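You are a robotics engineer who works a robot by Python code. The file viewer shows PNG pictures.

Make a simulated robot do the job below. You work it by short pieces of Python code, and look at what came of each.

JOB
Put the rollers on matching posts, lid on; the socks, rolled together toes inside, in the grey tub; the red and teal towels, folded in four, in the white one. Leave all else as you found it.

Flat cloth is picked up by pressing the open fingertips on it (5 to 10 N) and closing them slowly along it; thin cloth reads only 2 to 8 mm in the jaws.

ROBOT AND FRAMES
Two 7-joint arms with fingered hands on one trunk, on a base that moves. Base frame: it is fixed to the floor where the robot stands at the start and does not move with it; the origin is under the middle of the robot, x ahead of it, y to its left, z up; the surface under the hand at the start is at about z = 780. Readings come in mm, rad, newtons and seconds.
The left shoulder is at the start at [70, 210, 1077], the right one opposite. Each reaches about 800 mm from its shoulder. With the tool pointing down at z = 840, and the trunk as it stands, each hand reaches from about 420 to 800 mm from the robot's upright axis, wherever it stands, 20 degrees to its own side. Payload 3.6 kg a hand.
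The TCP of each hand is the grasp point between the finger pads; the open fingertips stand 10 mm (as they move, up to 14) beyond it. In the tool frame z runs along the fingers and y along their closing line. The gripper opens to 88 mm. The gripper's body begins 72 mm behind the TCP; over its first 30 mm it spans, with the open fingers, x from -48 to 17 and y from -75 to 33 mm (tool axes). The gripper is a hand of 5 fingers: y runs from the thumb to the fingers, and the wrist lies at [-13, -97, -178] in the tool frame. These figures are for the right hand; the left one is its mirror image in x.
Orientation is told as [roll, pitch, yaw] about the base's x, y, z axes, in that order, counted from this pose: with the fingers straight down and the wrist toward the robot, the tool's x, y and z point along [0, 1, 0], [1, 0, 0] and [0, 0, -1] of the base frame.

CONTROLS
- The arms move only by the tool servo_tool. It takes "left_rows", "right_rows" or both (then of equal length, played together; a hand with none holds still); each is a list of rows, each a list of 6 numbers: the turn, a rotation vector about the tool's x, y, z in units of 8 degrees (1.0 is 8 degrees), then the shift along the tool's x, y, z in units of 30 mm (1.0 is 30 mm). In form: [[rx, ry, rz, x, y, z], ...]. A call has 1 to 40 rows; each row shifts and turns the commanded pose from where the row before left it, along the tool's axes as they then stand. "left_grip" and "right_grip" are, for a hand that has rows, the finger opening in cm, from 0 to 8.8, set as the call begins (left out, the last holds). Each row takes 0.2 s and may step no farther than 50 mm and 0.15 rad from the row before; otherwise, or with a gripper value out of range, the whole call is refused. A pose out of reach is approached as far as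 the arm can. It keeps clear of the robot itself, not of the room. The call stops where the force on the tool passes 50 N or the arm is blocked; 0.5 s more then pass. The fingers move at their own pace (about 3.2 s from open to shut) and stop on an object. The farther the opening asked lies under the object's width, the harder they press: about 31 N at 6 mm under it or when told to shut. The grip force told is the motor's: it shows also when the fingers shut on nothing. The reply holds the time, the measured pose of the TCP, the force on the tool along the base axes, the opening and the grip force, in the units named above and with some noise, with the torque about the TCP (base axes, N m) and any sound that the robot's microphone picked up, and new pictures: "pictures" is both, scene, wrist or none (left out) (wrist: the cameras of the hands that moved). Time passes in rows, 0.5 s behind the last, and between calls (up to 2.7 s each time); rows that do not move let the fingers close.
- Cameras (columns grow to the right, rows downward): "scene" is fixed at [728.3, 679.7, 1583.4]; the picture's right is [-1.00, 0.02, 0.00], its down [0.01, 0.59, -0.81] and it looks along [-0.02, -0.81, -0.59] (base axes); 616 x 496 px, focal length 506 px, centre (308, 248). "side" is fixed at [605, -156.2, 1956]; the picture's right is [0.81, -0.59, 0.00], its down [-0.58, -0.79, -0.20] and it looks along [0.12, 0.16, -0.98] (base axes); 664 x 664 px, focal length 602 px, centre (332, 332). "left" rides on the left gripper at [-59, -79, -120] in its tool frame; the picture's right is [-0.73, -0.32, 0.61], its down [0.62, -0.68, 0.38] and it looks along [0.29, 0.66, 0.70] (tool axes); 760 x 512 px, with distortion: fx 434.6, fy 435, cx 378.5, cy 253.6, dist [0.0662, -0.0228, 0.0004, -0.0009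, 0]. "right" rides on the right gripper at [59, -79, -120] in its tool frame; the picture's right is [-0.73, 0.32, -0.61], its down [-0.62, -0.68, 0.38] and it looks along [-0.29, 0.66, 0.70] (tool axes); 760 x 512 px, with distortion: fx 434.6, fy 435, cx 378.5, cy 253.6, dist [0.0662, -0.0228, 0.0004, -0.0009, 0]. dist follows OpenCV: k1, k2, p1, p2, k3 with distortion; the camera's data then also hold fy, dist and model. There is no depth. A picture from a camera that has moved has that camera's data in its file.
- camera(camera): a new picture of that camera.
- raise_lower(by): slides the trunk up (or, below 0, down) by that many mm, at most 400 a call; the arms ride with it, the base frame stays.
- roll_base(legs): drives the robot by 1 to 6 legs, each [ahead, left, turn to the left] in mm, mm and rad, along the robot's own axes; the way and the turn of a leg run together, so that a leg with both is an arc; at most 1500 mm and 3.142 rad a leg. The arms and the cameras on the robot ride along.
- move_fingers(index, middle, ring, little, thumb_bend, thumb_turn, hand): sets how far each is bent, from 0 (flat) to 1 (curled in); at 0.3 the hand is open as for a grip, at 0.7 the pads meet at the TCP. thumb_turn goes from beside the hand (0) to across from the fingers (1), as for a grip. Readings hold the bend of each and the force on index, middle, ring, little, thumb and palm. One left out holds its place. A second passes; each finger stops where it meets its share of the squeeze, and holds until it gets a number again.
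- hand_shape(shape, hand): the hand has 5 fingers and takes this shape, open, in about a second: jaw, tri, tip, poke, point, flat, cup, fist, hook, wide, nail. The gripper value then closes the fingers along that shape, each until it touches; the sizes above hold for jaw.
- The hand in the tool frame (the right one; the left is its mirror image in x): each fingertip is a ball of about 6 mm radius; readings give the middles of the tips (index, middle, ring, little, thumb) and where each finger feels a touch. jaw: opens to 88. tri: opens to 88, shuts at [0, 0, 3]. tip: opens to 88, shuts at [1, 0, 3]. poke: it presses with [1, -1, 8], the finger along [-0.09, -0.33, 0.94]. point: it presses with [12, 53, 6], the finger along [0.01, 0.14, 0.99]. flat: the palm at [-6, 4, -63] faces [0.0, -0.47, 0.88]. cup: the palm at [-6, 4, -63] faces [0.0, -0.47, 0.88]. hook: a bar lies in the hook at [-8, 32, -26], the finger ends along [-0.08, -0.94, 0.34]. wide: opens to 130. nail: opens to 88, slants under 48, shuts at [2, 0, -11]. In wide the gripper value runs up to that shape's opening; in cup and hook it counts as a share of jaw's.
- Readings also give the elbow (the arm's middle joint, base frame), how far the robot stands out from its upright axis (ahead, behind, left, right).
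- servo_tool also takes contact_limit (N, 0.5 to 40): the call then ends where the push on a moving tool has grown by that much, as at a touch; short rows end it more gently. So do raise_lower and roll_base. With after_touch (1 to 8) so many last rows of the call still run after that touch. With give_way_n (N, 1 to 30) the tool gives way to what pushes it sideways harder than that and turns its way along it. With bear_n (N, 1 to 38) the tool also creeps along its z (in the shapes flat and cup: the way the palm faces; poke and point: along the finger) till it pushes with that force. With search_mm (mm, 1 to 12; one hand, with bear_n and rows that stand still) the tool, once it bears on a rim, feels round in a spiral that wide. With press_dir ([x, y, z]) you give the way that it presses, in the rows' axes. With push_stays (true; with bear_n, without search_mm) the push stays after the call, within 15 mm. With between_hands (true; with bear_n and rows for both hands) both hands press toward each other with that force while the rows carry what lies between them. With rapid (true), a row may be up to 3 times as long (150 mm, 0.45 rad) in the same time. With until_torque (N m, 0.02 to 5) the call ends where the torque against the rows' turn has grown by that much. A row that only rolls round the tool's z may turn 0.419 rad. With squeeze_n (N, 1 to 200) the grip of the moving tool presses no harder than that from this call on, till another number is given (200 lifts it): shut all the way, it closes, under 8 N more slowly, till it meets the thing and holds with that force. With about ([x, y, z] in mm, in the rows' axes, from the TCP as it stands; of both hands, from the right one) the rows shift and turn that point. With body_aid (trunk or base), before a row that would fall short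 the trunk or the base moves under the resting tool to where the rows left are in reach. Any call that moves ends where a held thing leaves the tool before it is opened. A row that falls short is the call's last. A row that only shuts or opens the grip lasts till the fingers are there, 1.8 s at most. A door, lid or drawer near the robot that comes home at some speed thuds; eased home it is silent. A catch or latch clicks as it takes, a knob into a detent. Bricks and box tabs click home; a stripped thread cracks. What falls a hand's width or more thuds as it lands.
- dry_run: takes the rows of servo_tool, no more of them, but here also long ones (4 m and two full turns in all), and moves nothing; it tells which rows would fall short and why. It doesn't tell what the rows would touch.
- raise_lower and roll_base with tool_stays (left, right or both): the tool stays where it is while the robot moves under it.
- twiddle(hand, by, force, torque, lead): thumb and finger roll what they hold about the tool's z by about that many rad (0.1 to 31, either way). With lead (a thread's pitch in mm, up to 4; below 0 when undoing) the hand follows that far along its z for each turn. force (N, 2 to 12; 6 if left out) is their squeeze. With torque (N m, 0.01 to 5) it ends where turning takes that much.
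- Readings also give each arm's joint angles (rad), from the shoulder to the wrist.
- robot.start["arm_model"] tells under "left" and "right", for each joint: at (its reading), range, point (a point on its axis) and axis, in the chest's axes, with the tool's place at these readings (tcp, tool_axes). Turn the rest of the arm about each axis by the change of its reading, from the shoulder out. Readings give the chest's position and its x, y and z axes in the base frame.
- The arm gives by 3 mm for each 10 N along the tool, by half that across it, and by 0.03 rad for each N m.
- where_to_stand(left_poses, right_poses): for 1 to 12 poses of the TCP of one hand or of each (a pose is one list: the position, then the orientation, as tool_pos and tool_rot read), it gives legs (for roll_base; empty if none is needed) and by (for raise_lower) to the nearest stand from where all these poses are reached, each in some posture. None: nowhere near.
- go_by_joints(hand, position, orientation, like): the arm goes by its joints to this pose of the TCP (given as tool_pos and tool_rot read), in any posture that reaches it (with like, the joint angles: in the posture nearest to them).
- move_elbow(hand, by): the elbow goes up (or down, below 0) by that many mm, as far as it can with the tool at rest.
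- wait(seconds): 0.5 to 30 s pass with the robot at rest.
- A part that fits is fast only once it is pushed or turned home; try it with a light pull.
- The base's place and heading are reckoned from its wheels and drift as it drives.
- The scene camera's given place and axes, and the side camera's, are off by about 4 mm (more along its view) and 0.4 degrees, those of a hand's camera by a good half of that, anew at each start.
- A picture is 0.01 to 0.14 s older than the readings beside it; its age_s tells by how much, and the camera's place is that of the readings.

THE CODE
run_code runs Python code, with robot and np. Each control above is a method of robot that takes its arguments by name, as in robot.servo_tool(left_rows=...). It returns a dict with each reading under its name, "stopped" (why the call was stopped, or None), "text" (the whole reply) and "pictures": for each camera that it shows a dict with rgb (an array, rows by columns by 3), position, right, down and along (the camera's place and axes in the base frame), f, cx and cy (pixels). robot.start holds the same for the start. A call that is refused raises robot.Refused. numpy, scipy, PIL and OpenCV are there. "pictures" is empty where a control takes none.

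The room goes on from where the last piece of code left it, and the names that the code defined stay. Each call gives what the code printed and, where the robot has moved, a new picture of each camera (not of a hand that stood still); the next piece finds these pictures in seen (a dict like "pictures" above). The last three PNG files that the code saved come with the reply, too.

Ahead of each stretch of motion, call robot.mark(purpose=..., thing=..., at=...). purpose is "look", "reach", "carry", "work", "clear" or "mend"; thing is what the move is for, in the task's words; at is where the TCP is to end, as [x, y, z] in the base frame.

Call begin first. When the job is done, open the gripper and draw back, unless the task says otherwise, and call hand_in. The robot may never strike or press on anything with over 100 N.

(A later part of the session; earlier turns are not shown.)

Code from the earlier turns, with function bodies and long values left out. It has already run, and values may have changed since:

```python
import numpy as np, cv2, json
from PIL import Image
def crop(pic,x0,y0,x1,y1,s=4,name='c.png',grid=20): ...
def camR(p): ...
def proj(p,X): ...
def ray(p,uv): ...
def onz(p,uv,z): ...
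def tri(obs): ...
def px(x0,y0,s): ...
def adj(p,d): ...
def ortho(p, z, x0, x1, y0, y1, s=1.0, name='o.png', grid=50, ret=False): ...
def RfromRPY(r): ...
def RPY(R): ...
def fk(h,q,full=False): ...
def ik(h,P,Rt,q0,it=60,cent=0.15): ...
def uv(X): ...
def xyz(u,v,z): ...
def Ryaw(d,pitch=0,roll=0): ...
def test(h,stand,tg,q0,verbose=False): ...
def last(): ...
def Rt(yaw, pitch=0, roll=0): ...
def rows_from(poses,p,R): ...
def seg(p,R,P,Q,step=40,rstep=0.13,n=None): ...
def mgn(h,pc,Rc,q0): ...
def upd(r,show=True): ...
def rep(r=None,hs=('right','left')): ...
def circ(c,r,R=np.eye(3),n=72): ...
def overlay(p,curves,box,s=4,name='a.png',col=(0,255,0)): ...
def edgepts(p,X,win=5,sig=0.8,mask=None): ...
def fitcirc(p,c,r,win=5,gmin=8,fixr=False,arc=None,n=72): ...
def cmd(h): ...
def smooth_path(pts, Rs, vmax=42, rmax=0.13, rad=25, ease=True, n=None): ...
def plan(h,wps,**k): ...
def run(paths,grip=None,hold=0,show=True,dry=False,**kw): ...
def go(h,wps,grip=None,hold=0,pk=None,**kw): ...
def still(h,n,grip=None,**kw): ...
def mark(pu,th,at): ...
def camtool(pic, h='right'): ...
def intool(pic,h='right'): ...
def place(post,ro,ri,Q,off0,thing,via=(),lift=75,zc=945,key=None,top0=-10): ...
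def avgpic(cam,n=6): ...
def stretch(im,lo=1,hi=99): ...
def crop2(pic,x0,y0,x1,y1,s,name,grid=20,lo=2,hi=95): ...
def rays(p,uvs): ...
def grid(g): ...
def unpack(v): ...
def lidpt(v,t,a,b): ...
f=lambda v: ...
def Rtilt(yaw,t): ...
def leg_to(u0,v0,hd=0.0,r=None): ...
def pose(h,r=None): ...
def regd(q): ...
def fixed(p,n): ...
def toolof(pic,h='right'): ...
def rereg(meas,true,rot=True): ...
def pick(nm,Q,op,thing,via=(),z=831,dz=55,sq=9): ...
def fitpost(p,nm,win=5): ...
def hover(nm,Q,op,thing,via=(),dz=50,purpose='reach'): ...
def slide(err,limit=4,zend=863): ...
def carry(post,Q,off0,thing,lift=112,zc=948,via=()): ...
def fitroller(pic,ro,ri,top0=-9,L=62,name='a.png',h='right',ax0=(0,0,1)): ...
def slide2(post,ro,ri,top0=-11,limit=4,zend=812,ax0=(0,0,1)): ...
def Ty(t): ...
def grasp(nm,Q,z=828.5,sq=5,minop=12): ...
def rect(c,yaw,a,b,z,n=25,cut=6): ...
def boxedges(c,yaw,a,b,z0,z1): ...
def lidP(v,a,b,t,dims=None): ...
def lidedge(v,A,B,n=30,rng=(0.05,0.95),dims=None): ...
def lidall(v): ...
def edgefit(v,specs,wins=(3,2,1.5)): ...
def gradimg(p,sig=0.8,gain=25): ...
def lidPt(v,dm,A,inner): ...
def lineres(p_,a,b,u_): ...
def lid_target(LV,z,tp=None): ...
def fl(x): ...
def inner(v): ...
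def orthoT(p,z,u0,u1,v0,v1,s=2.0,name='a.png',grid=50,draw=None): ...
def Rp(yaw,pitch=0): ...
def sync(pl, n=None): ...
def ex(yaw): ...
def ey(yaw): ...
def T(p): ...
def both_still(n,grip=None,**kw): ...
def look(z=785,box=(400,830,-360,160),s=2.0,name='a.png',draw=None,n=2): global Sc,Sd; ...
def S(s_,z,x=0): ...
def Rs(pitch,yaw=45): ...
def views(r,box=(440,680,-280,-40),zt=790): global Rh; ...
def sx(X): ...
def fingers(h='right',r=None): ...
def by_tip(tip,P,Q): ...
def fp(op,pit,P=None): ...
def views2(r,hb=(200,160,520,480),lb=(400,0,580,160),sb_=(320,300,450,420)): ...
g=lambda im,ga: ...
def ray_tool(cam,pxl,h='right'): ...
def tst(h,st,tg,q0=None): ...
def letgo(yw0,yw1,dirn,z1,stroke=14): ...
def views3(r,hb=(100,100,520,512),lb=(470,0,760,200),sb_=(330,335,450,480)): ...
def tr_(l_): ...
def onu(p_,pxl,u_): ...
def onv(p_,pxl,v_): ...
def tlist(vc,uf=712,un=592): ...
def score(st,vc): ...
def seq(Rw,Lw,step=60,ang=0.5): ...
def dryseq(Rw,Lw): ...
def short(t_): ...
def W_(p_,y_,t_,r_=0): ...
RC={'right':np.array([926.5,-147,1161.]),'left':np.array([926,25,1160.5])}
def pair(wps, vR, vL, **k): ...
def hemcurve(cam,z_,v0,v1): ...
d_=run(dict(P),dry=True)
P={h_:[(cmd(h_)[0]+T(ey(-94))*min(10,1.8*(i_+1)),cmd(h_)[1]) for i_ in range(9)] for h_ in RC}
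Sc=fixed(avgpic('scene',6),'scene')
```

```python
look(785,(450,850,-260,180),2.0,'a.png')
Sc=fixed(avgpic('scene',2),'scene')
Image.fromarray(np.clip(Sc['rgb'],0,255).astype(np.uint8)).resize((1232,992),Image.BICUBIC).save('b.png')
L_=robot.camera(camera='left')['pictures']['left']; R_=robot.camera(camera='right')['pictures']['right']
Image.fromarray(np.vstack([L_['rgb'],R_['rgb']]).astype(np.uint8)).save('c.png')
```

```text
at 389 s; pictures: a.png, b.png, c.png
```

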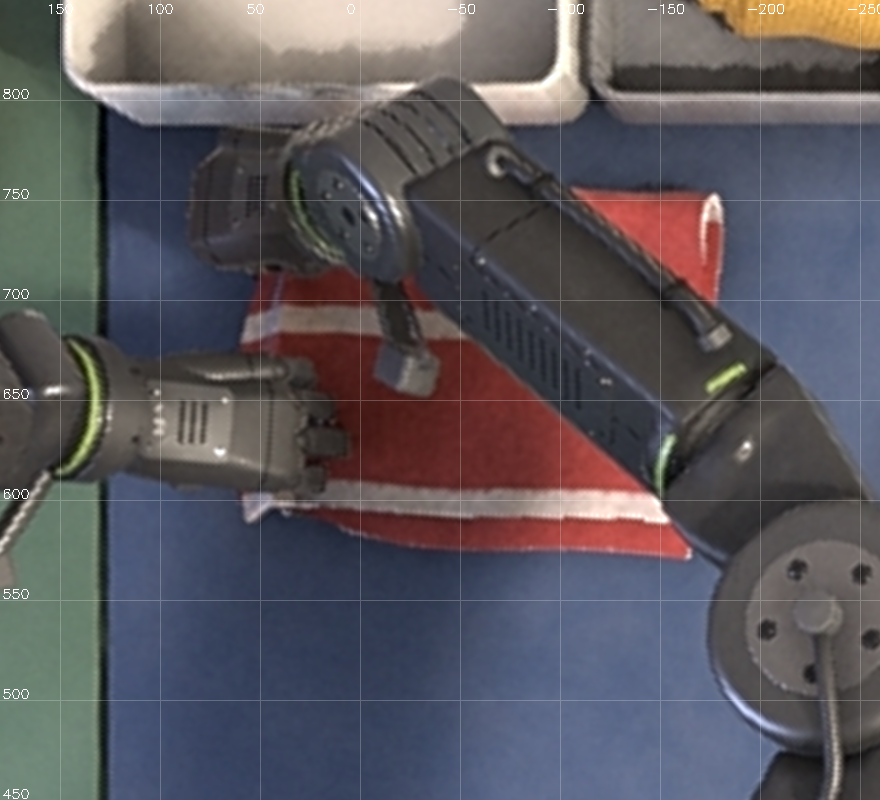

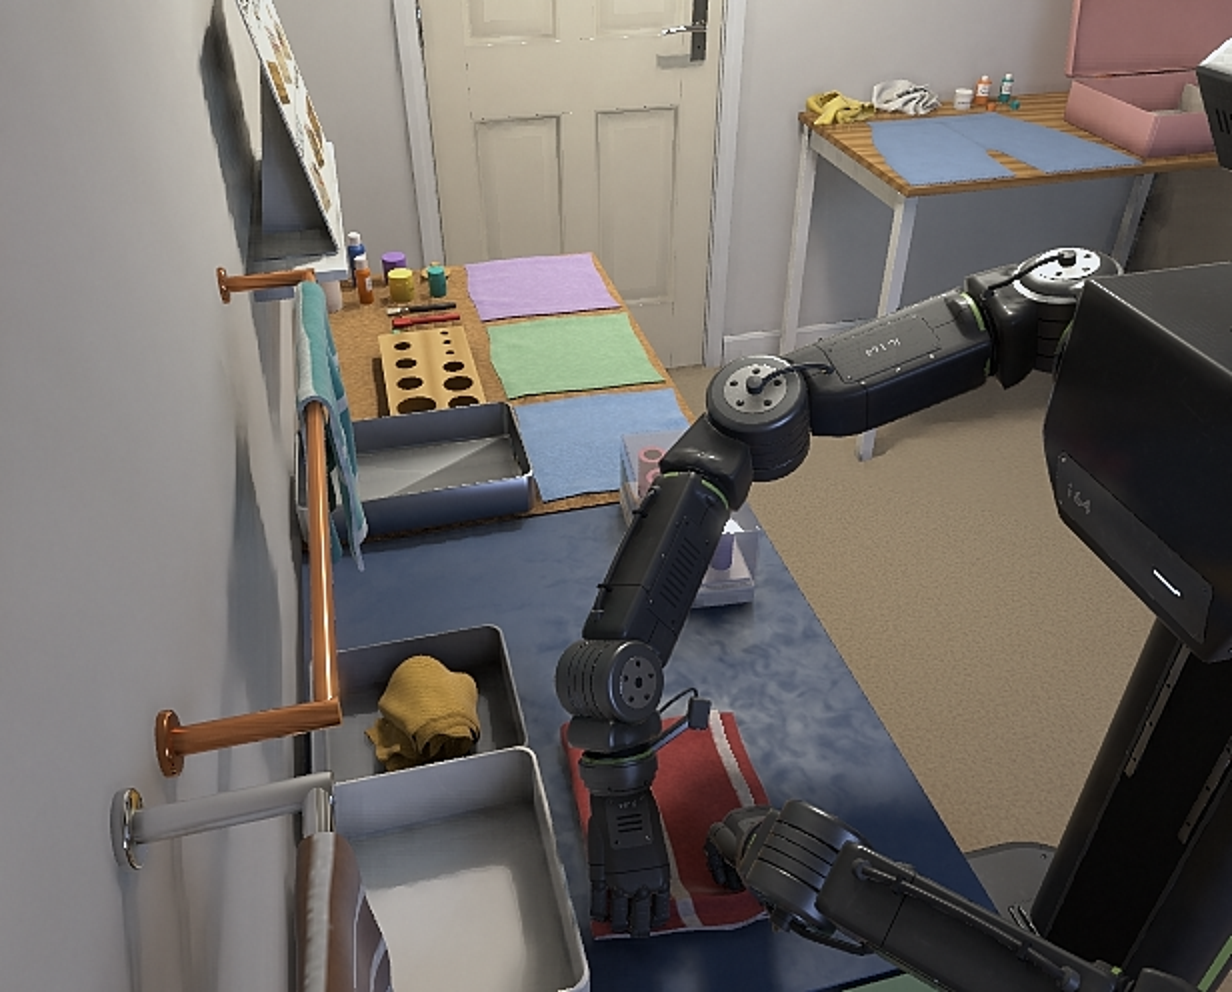

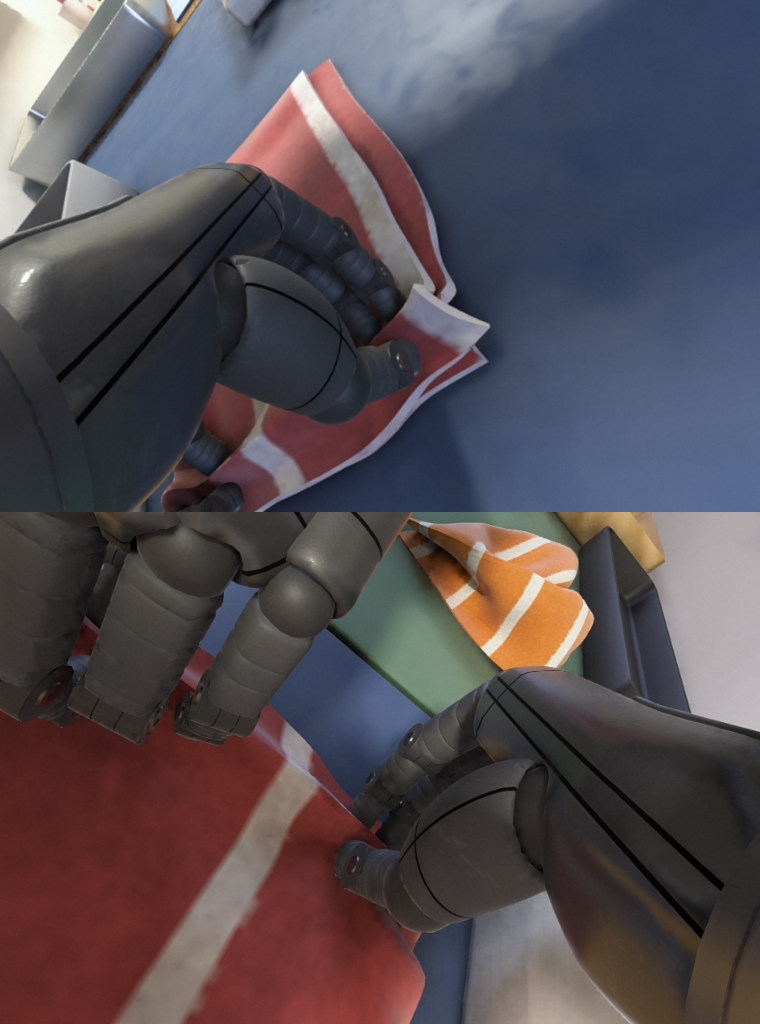

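```python
pL0=np.array([618.1,40.9]); pR0=np.array([721.6,32.0]); dfold=np.array([np.cos(np.radians(-94.5)),np.sin(np.radians(-94.5))])
def foldpath(wp,pL0,pR0,d,yL,yR,**k):
    return sync({'left':([W_((*(pL0+d*s_),z_),yL,a_) for s_,z_,a_ in wp],k),'right':([W_((*(pR0+d*s_),z_),yR,-b_) for (s_,z_,b_) in wp],k)})
wp=[(6,812,0),(40,842,8),(90,854,18),(135,836,26),(158,808,30)]
Pf=foldpath(wp,pL0,pR0,dfold,-94,85.6,vmax=16,rad=25)
print(len(Pf['left'])); print(short(run(Pf,dry=True)))
print(last()['text'])
```

```text
14
every row is in reach
clock: 389.3
left_tool_pos: [596.7, 182.1, 795.4]
left_tool_rot: [0.005, 0.0, -1.409]
left_ft_force: [0.3, 1.3, 7.5]
left_mean force: [-0.01, 1.53, 7.08]
left_moment: [0.08, -0.09, 0.02]
left_opening: 12.9
left_grip_force: 7.0
left_shape: jaw
left_bend: [0.68, 0.67, 0.69, 0.7, 0.65, 1.0]
left_finger forces: [0.0, 0.0, 0.0, 0.0, 0.0, 0.0]
left_fingertips: [[-4.9, 10.0, 1.9], [8.9, 11.0, 2.0], [22.7, 7.3, 0.1], [35.8, 7.9, -10.5], [0.2, -8.6, 0.4]]
left_joint angles: [0.988, 0.712, -1.374, 1.674, 1.597, -0.953, -0.876]
left_elbow: [358.0, 447.0, 1029.0]
right_tool_pos: [699.5, 197.0, 794.1]
right_tool_rot: [0.002, -0.003, 1.724]
right_ft_force: [-1.3, 2.3, 5.9]
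right_mean force: [-1.27, 2.25, 5.6]
right_moment: [0.0, -0.06, 0.0]
right_opening: 11.2
right_grip_force: 7.3
right_shape: jaw
right_bend: [0.66, 0.67, 0.69, 0.7, 0.65, 1.0]
right_finger forces: [0.0, 0.0, 0.0, 0.0, 0.0, 0.1]
right_fingertips: [[4.7, 11.3, 2.7], [-9.7, 9.1, 3.7], [-24.0, 6.3, 1.3], [-34.8, 7.7, -9.6], [0.9, -5.8, 1.3]]
right_joint angles: [1.328, 0.129, -1.834, 0.972, 2.087, -0.717, -0.948]
right_elbow: [580.0, -128.0, 1081.0]
left joints allow a turn about the tool's z of: [1.396, -1.571]
right joints allow a turn about the tool's z of: [0.349, -0.349]
trunk travel left (down, up): [-698.0, 242.0]
robot x, y, heading: [173.3, 5.0, 0.232]
stands out: [620.0, 270.0, 460.0, 300.0]
chest position: [173.8, 5.8, 1162.4]
chest axes: [[0.9736, 0.2282, -0.002], [-0.2282, 0.9736, -0.0011], [0.0017, 0.0015, 1.0]]
at 389 s; pictures: scene, side
```

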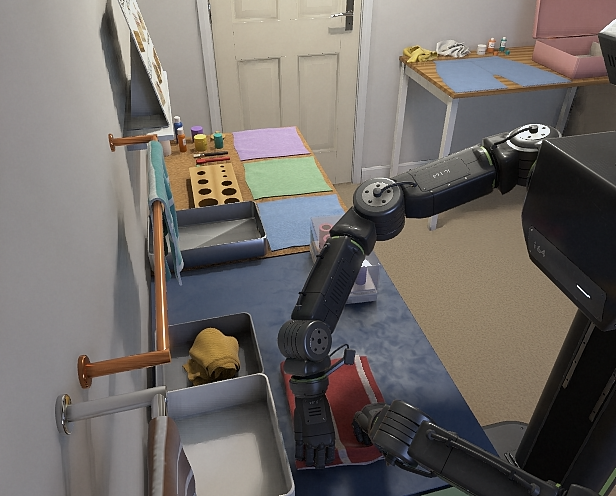

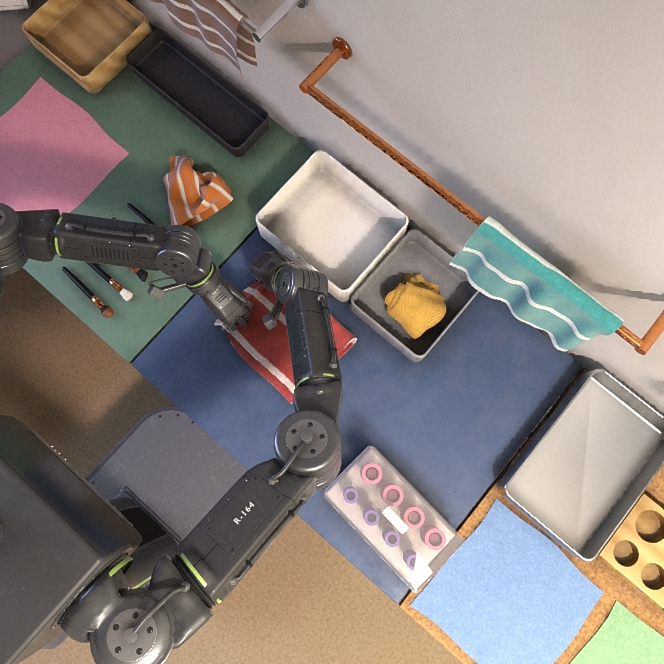

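```python
mark('work','red towel (second fold)',T((712,-115,818)))
wp=[(6,812,0),(40,842,8),(90,852,18),(128,836,25),(146,818,28)]
Pf=foldpath(wp,pL0,pR0,dfold,-94,85.6,vmax=16,rad=25)
r=run(Pf)
look(785,(450,850,-260,180),2.0,'a.png')
Sc=fixed(avgpic('scene',2),'scene')
Image.fromarray(np.clip(Sc['rgb'][280:496,200:460],0,255).astype(np.uint8)).resize((1040,864),Image.BICUBIC).save('b.png')
```

```text
err left [-0.1 -0.7 -3.1] [ 0.1  0.3 -0.2] rows 13
  err right [ 1.2 -1.5 -2.6] [-0.2 -0.   0.1] rows 13
t 393.3 stopped None
  left uv [ 606.4 -105.3  814.9] rpyT [ -0.3  28.2 -94.3] F [0.6, -0.3, 0.3] open 8.9 gf 7.6 ff [0.1, 0.1, 0.0, 0.0, 0.0, 0.0]
  right uv [ 711.  -115.2  815.4] rpyT [  0.  -27.8  85.7] F [-0.3, -0.1, 0.4] open 7.9 gf 8.0 ff [0.1, 0.0, 0.1, 0.0, 0.0, 0.0]
  >> ["left joints allow a turn about the tool's z of: [0.698, -1.571]", "right joints allow a turn about the tool's z of: [1.222, -0.698]"]
at 393 s; pictures: scene, right, left, side, a.png, b.png
```

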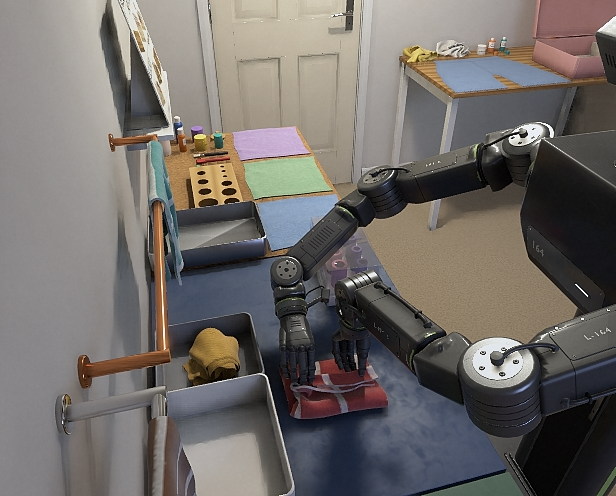

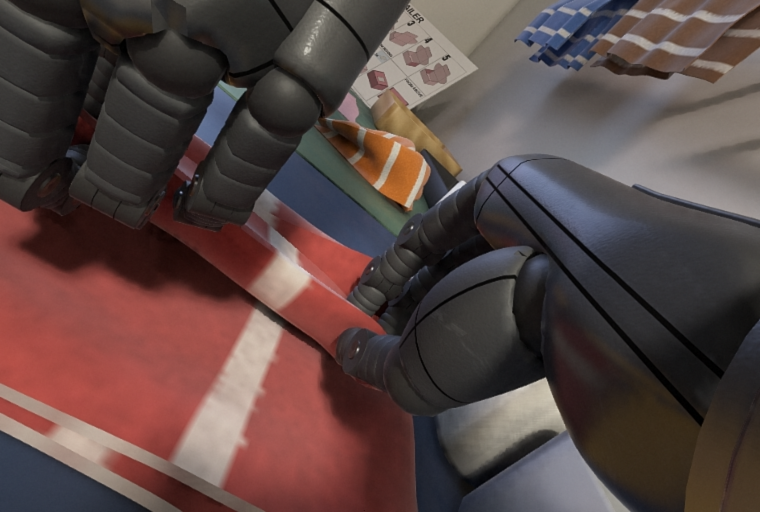

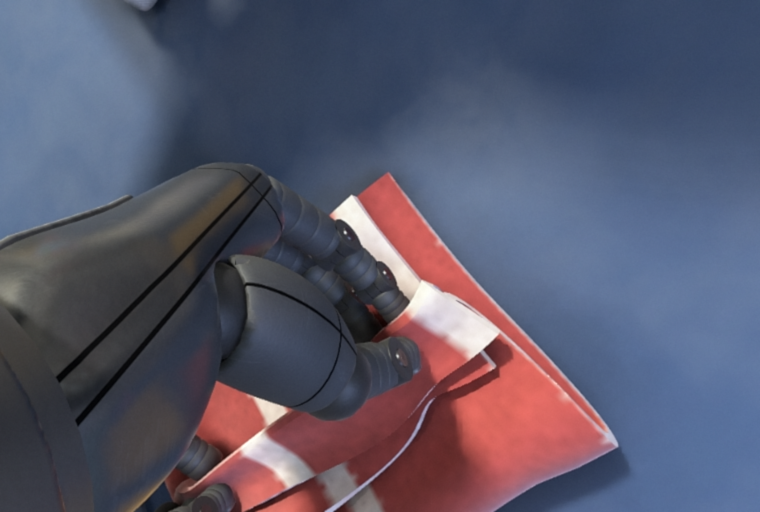

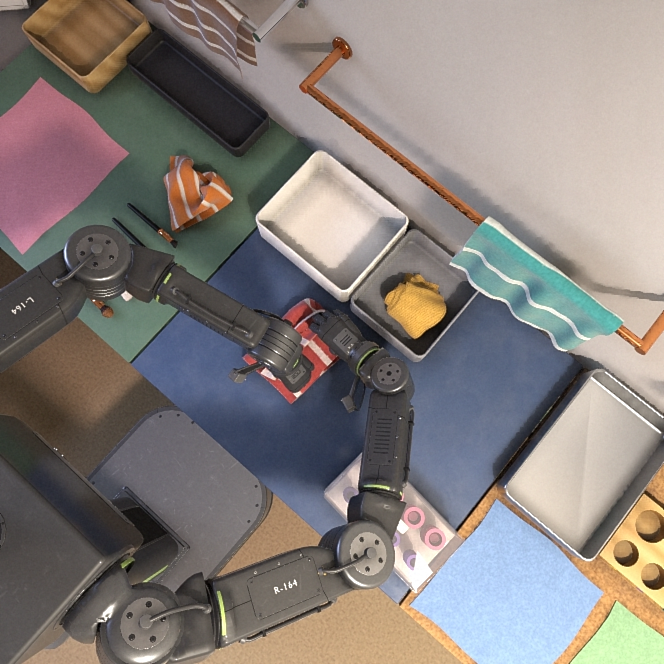

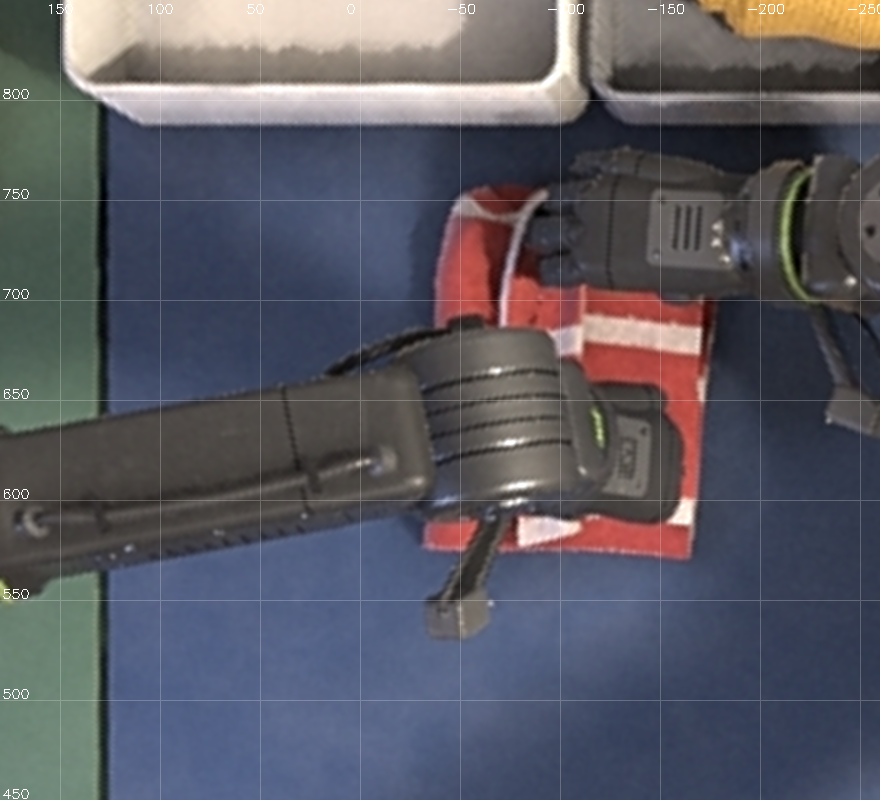

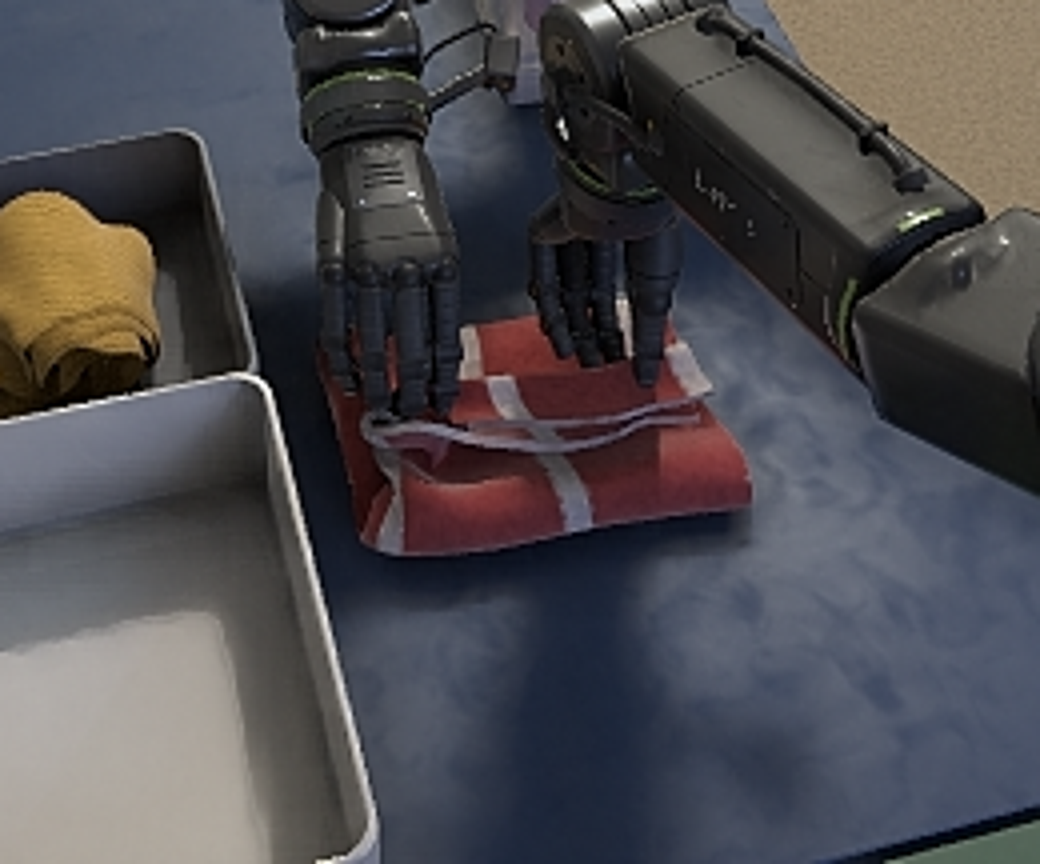

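```python
mark('work','red towel (second fold)',T((709,-131,806)))
r=run(foldpath([(157,813,30),(165,807,32)],pL0,pR0,dfold,-94,85.6,vmax=10,rad=10),contact_limit=8)
mark('clear','red towel',T((706,-160,860)))
Pf=foldpath([(165,807,32),(170,812,29),(183,828,22),(195,852,14),(197,872,8)],pL0,pR0,dfold,-94,85.6,vmax=12,rad=10)
for h in Pf: Pf[h]=[cmd(h)]*2+Pf[h]
r=run(Pf,grip=24)
look(785,(450,850,-260,180),2.0,'a.png')
Sc=fixed(avgpic('scene',2),'scene')
Image.fromarray(np.clip(Sc['rgb'][280:496,200:460],0,255).astype(np.uint8)).resize((1040,864),Image.BICUBIC).save('b.png')
```

```text
err left [-0.1 -0.6 -2.6] [ 0.2 -0.1 -0.2] rows 4
  err right [ 1.  -0.9 -2.6] [0.  0.  0.3] rows 4
t 394.9 stopped None
  left uv [ 604.9 -124.2  804.4] rpyT [  0.1  32.2 -94.2] F [0.2, 1.1, 1.6] open 8.9 gf 7.6 ff [0.0, 0.0, 0.0, 0.0, 0.0, 0.0]
  right uv [ 709.4 -133.6  804.4] rpyT [  0.  -32.   85.9] F [-0.8, 0.3, 1.1] open 7.9 gf 7.6 ff [0.0, 0.0, 0.0, 0.1, 0.1, 0.1]
  >> ["left joints allow a turn about the tool's z of: [0.524, -1.396]", "right joints allow a turn about the tool's z of: [1.222, -0.524]"]
  err left [ 0.3 -1.3 -2.8] [ 0.2  0.2 -0.3] rows 10
  err right [ 1.8 -1.6 -2.6] [-0.1  0.1  0. ] rows 10
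t 398.2 stopped None
  left uv [ 602.7 -156.8  869.2] rpyT [ -0.2   8.2 -94.3] F [-0.5, -0.3, -0.7] open 23.8 gf 0.1 ff [0.1, 0.0, 0.0, 0.1, 0.0, 0.0]
  right uv [ 707.5 -166.4  869.4] rpyT [ 0.1 -7.9 85.6] F [-0.1, 0.3, -0.4] open 23.1 gf 0.0 ff [0.0, 0.0, 0.0, 0.0, 0.0, 0.0]
  >> ["left joints allow a turn about the tool's z of: [0.873, -1.92]", "right joints allow a turn about the tool's z of: [0.524, -0.698]"]
at 398 s; pictures: scene, right, left, side, a.png, b.png
```

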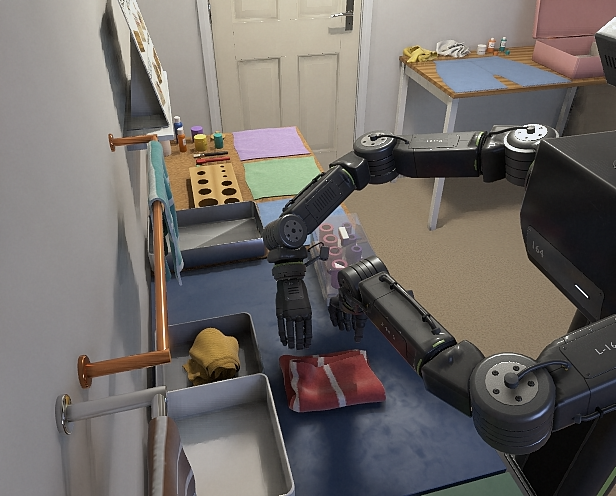

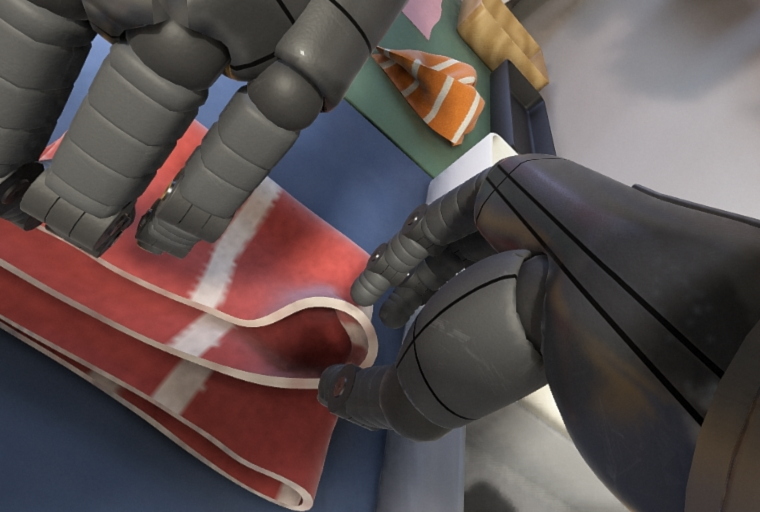

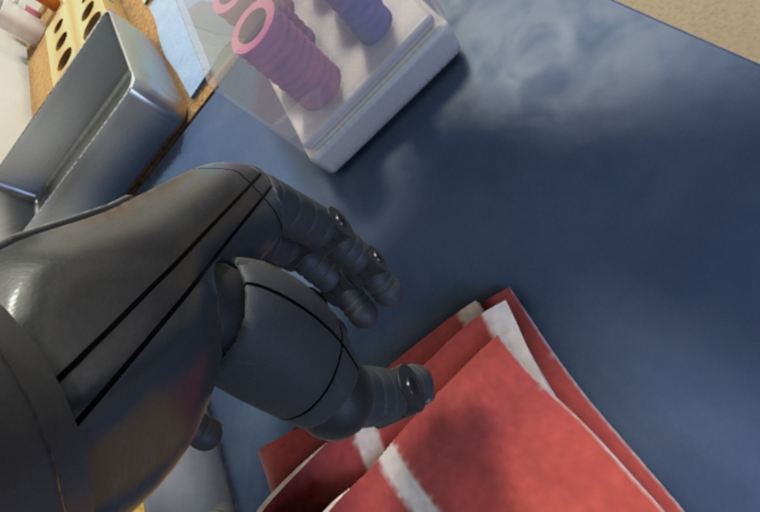

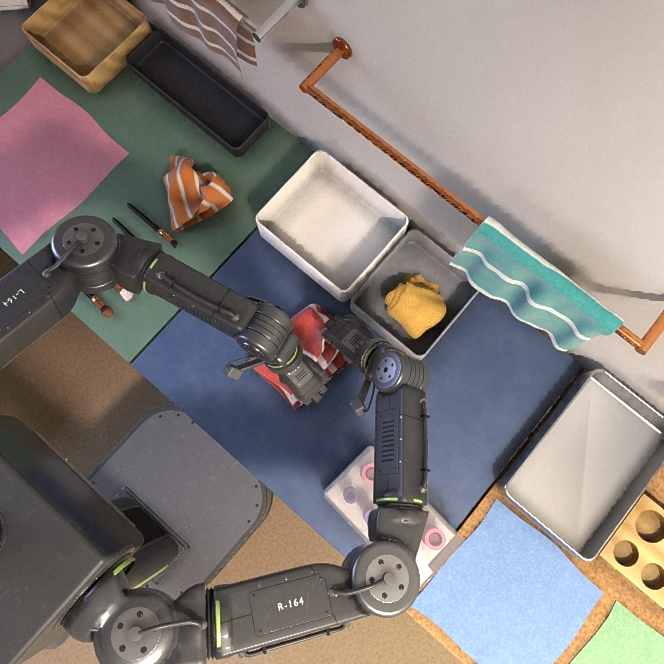

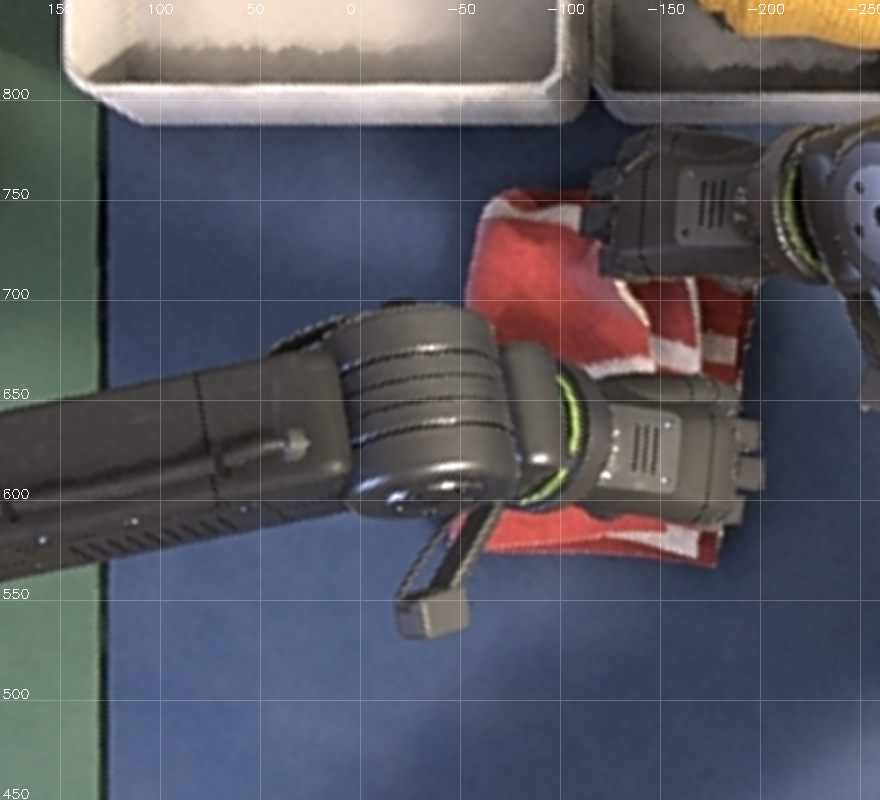

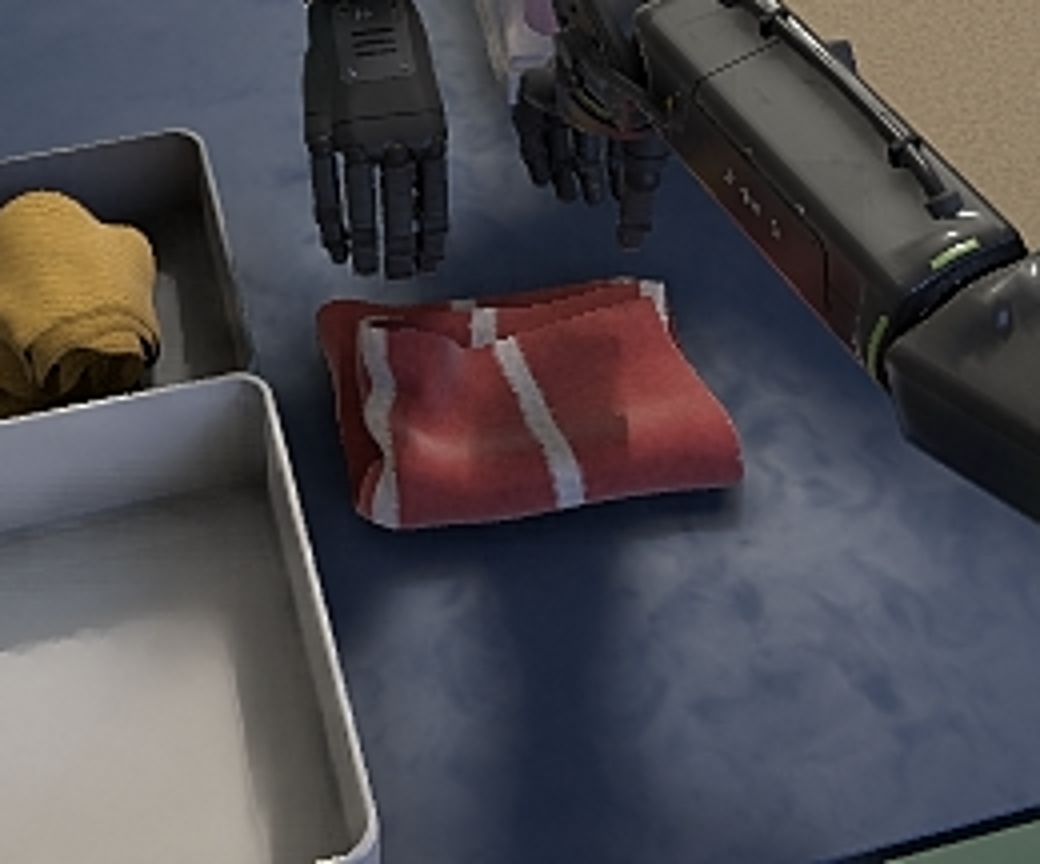

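```python
Lc=fixed(avgpic('left',2),'left'); Rc=fixed(avgpic('right',2),'right')
sc=lambda x,y:(200+(x+.5)/4-.5,280+(y+.5)/4-.5)
for nm,a,b in [('bot far corner',(308,500),(322,306)),('top far corner',(375,345),(362,324)),('L2 stripe',(168,410),(463,302)),('L3 stripe',(185,355),(483,310)),('L4 stripe',(205,303),(503,342))]:
    print(nm,tr_([(Rc,a),(Sc,sc(*b))]))
for nm,a,b in [('L1 near corner',(511,288),(664,281)),('L3 near corner',(504,301),(663,283)),('L4 near corner',(497,337),(655,299))]:
    print(nm,tr_([(Lc,a),(Sc,sc(*b))]))
orthoT(Sc,800,540,790,-230,-10,4,'a.png',grid=25)
orthoT(Rc,795,540,790,-230,-10,4,'b.png',grid=25)
orthoT(Lc,790,540,790,-230,-10,4,'c.png',grid=25);
```

```text
bot far corner (array([ 744.9, -196.1,  795.9]), [[1.7, 2.0], [0.5, 0.2]])
top far corner (array([ 734.2, -142.9,  838. ]), [[3.3, 3.3], [1.0, 0.3]])
L2 stripe (array([ 674.9, -186.2,  790.6]), [[-1.9, -1.9], [-0.5, -0.0]])
L3 stripe (array([ 668.5, -169.3,  801. ]), [[-0.8, -0.8], [-0.2, -0.0]])
L4 stripe (array([ 664.5, -145.7,  802.2]), [[-0.1, -0.1], [-0.0, 0.0]])
L1 near corner (array([ 568.3, -171. ,  791.4]), [[-3.1, -0.4], [0.6, 0.4]])
L3 near corner (array([ 573.1, -164.1,  799.8]), [[-0.3, -0.0], [0.1, 0.0]])
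L4 near corner (array([ 584.1, -149.8,  807.4]), [[2.4, 0.5], [-0.4, -0.3]])
at 398 s; pictures: a.png, b.png, c.png
```

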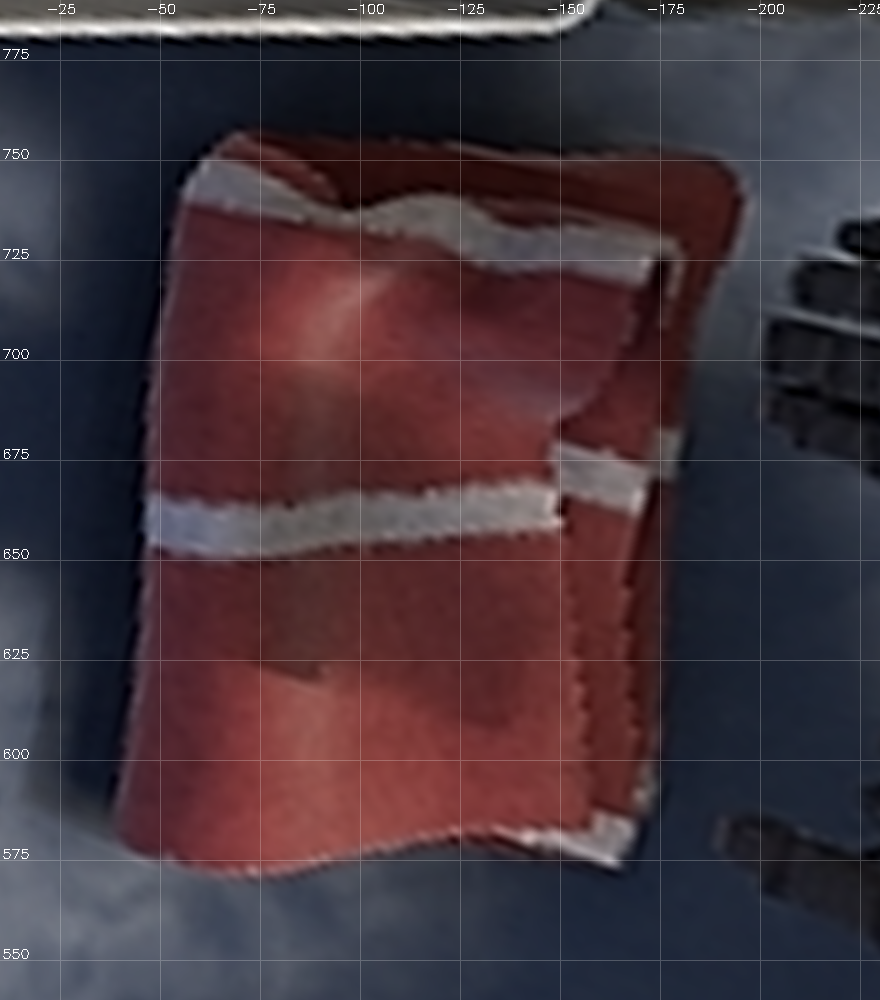

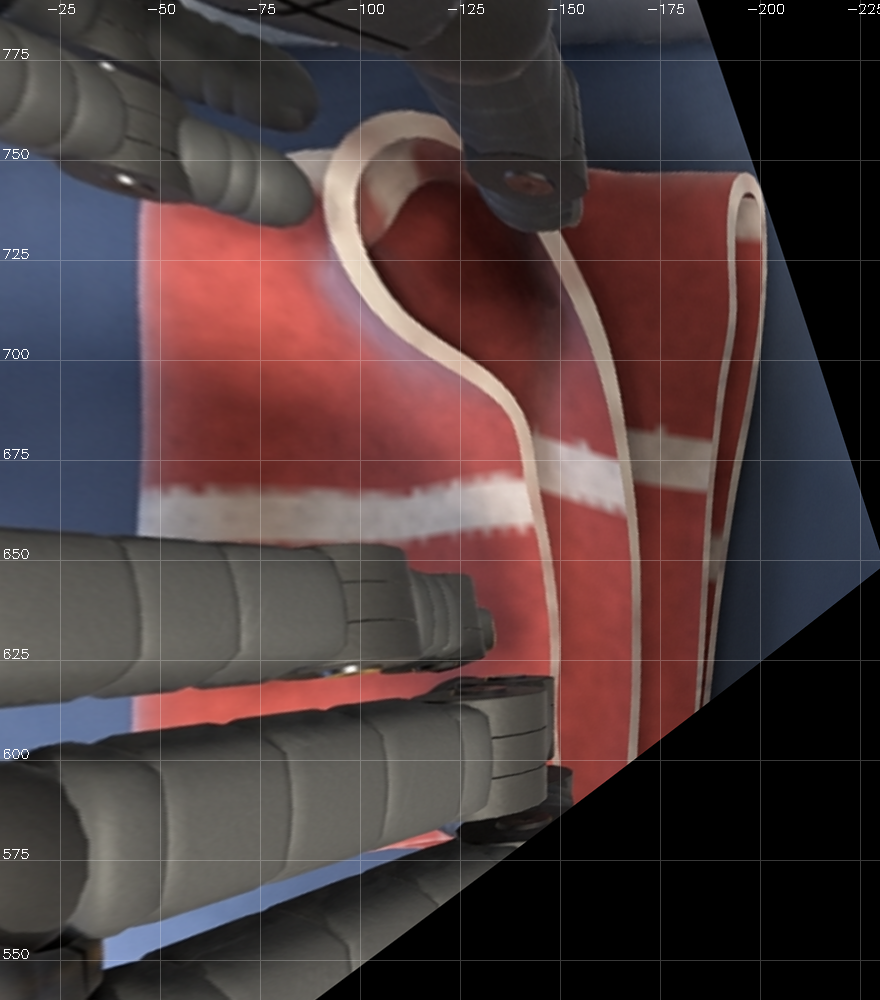

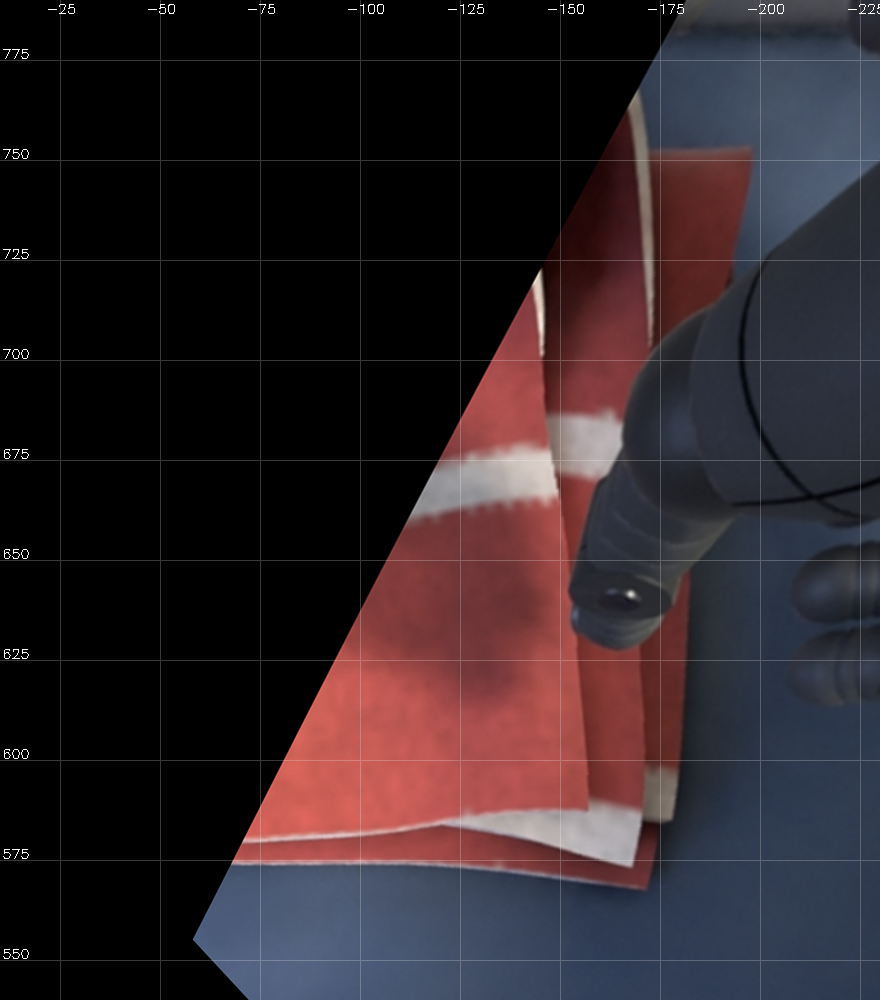

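```python
Sc=fixed(avgpic('scene',6),'scene')
x0,y0,k=270,335,10
im=cv2.resize(np.clip(Sc['rgb'][y0:y0+60,x0:x0+80]*1.3,0,255).astype(np.uint8),None,fx=k*1.4,fy=k*1.4,interpolation=cv2.INTER_CUBIC); k=14
ptsR=[(255,322),(290,305),(325,299),(355,310),(373,345),(358,372),(300,384),(250,378)]
cols=[(255,255,0),(0,255,0),(0,255,255),(0,128,255),(255,0,255),(255,128,0),(255,255,255),(120,255,120)]
for p_,c_ in zip(ptsR,cols):
    out=[]
    for z_ in range(800,851,10):
        X=onz(Rc,p_,z_); X=np.array(X).ravel(); out.append(np.round(X[:2]).astype(int).tolist())
        q=proj(Sc,np.array([T((X[0],X[1],z_))]))[0]
        cv2.circle(im,(int((q[0]-x0+.5)*k),int((q[1]-y0+.5)*k)),4 if z_!=820 else 7,c_,-1)
    print(p_,out)
Image.fromarray(im).save('a.png')
Image.fromarray(np.clip(Rc['rgb'][230:512,150:480],0,255).astype(np.uint8)).resize((990,846),Image.BICUBIC).save('b.png')
```

```text
(255, 322) [[702, 24], [701, 17], [700, 10], [699, 3], [698, -4], [697, -11]]
(290, 305) [[710, 45], [708, 37], [707, 29], [705, 21], [704, 12], [703, 4]]
(325, 299) [[722, 65], [720, 56], [718, 46], [716, 37], [714, 28], [712, 18]]
(355, 310) [[740, 76], [737, 66], [734, 56], [731, 46], [728, 36], [725, 26]]
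(373, 345) [[761, 66], [756, 57], [752, 47], [748, 38], [743, 28], [739, 19]]
(358, 372) [[760, 45], [756, 37], [752, 28], [747, 20], [743, 12], [739, 4]]
(300, 384) [[737, 16], [734, 9], [731, 3], [728, -4], [725, -10], [722, -17]]
(250, 378) [[717, 2], [715, -4], [713, -10], [711, -16], [709, -21], [708, -27]]
at 398 s; pictures: a.png, b.png
```

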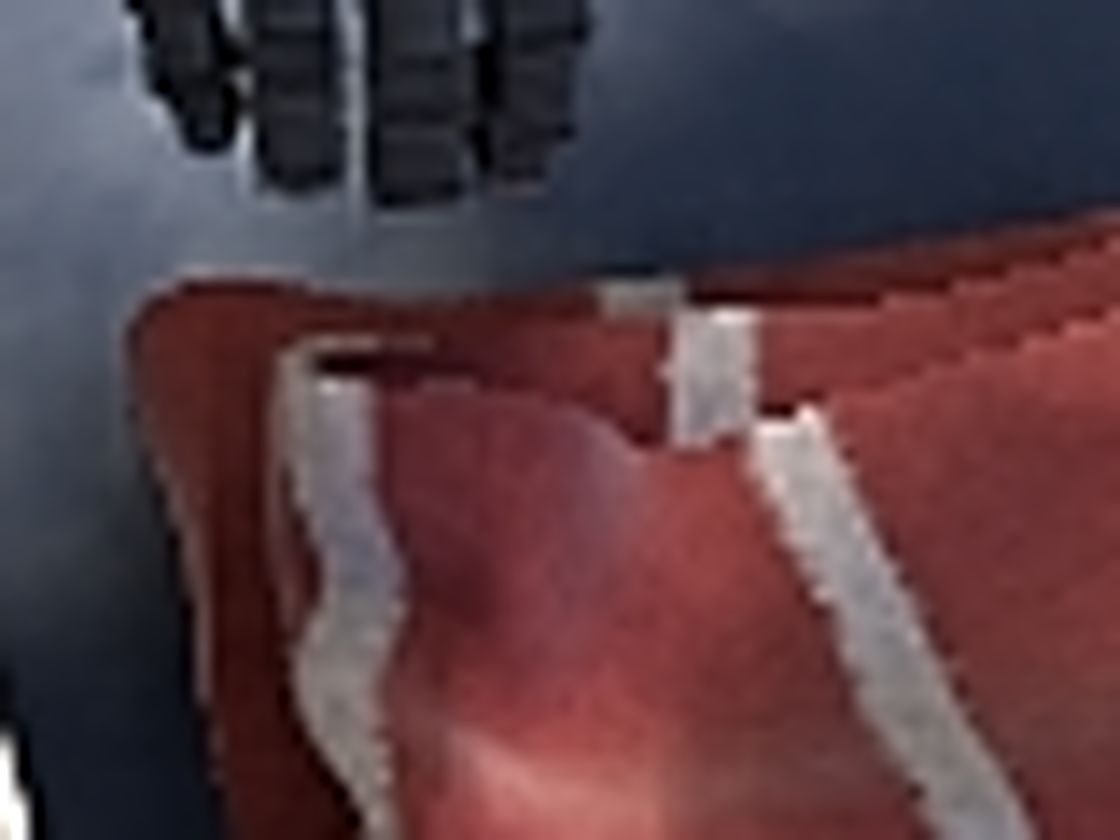

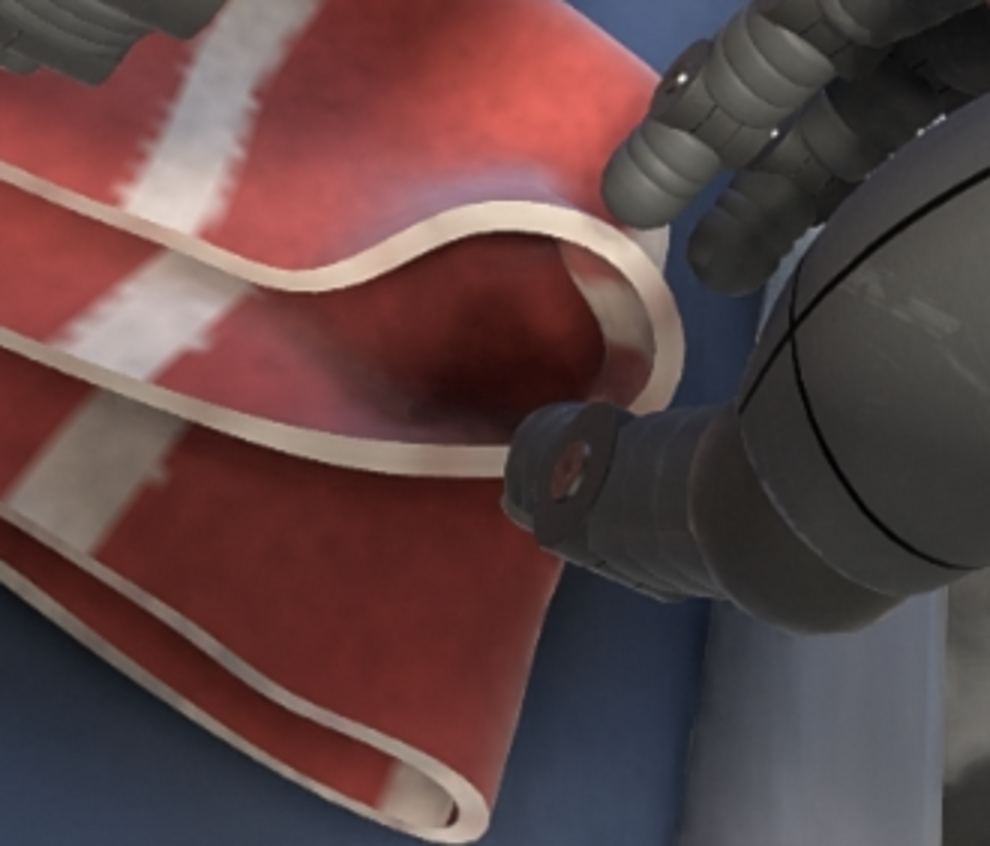

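```python
im=cv2.resize(np.clip(Sc['rgb'][y0:y0+60,x0:x0+80]*1.3,0,255).astype(np.uint8),None,fx=14,fy=14,interpolation=cv2.INTER_CUBIC); k=14
for p_,c_ in zip(ptsR,cols):
    out=[]
    for z_ in range(800,851,10):
        X=onz(Rc,p_,z_); out.append(np.round(uv(X)[:2]).astype(int).tolist())
        q=proj(Sc,np.array([X]))[0]
        cv2.circle(im,(int((q[0]-x0+.5)*k),int((q[1]-y0+.5)*k)),4 if z_!=820 else 7,c_,-1)
    print(p_,out)
Image.fromarray(im).save('a.png')
```

```text
(255, 322) [[688, -139], [686, -146], [683, -153], [681, -159], [678, -166], [676, -172]]
(290, 305) [[701, -120], [697, -128], [694, -136], [691, -143], [688, -151], [684, -159]]
(325, 299) [[718, -104], [714, -112], [709, -121], [705, -130], [701, -138], [697, -147]]
(355, 310) [[738, -98], [732, -107], [727, -116], [722, -125], [716, -134], [711, -143]]
(373, 345) [[755, -112], [749, -120], [743, -128], [736, -136], [730, -145], [723, -153]]
(358, 372) [[750, -132], [744, -139], [738, -146], [732, -153], [726, -161], [720, -168]]
(300, 384) [[721, -155], [716, -161], [712, -166], [708, -172], [703, -178], [699, -184]]
(250, 378) [[698, -164], [694, -169], [691, -175], [688, -180], [685, -185], [682, -190]]
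at 398 s; pictures: a.png
```

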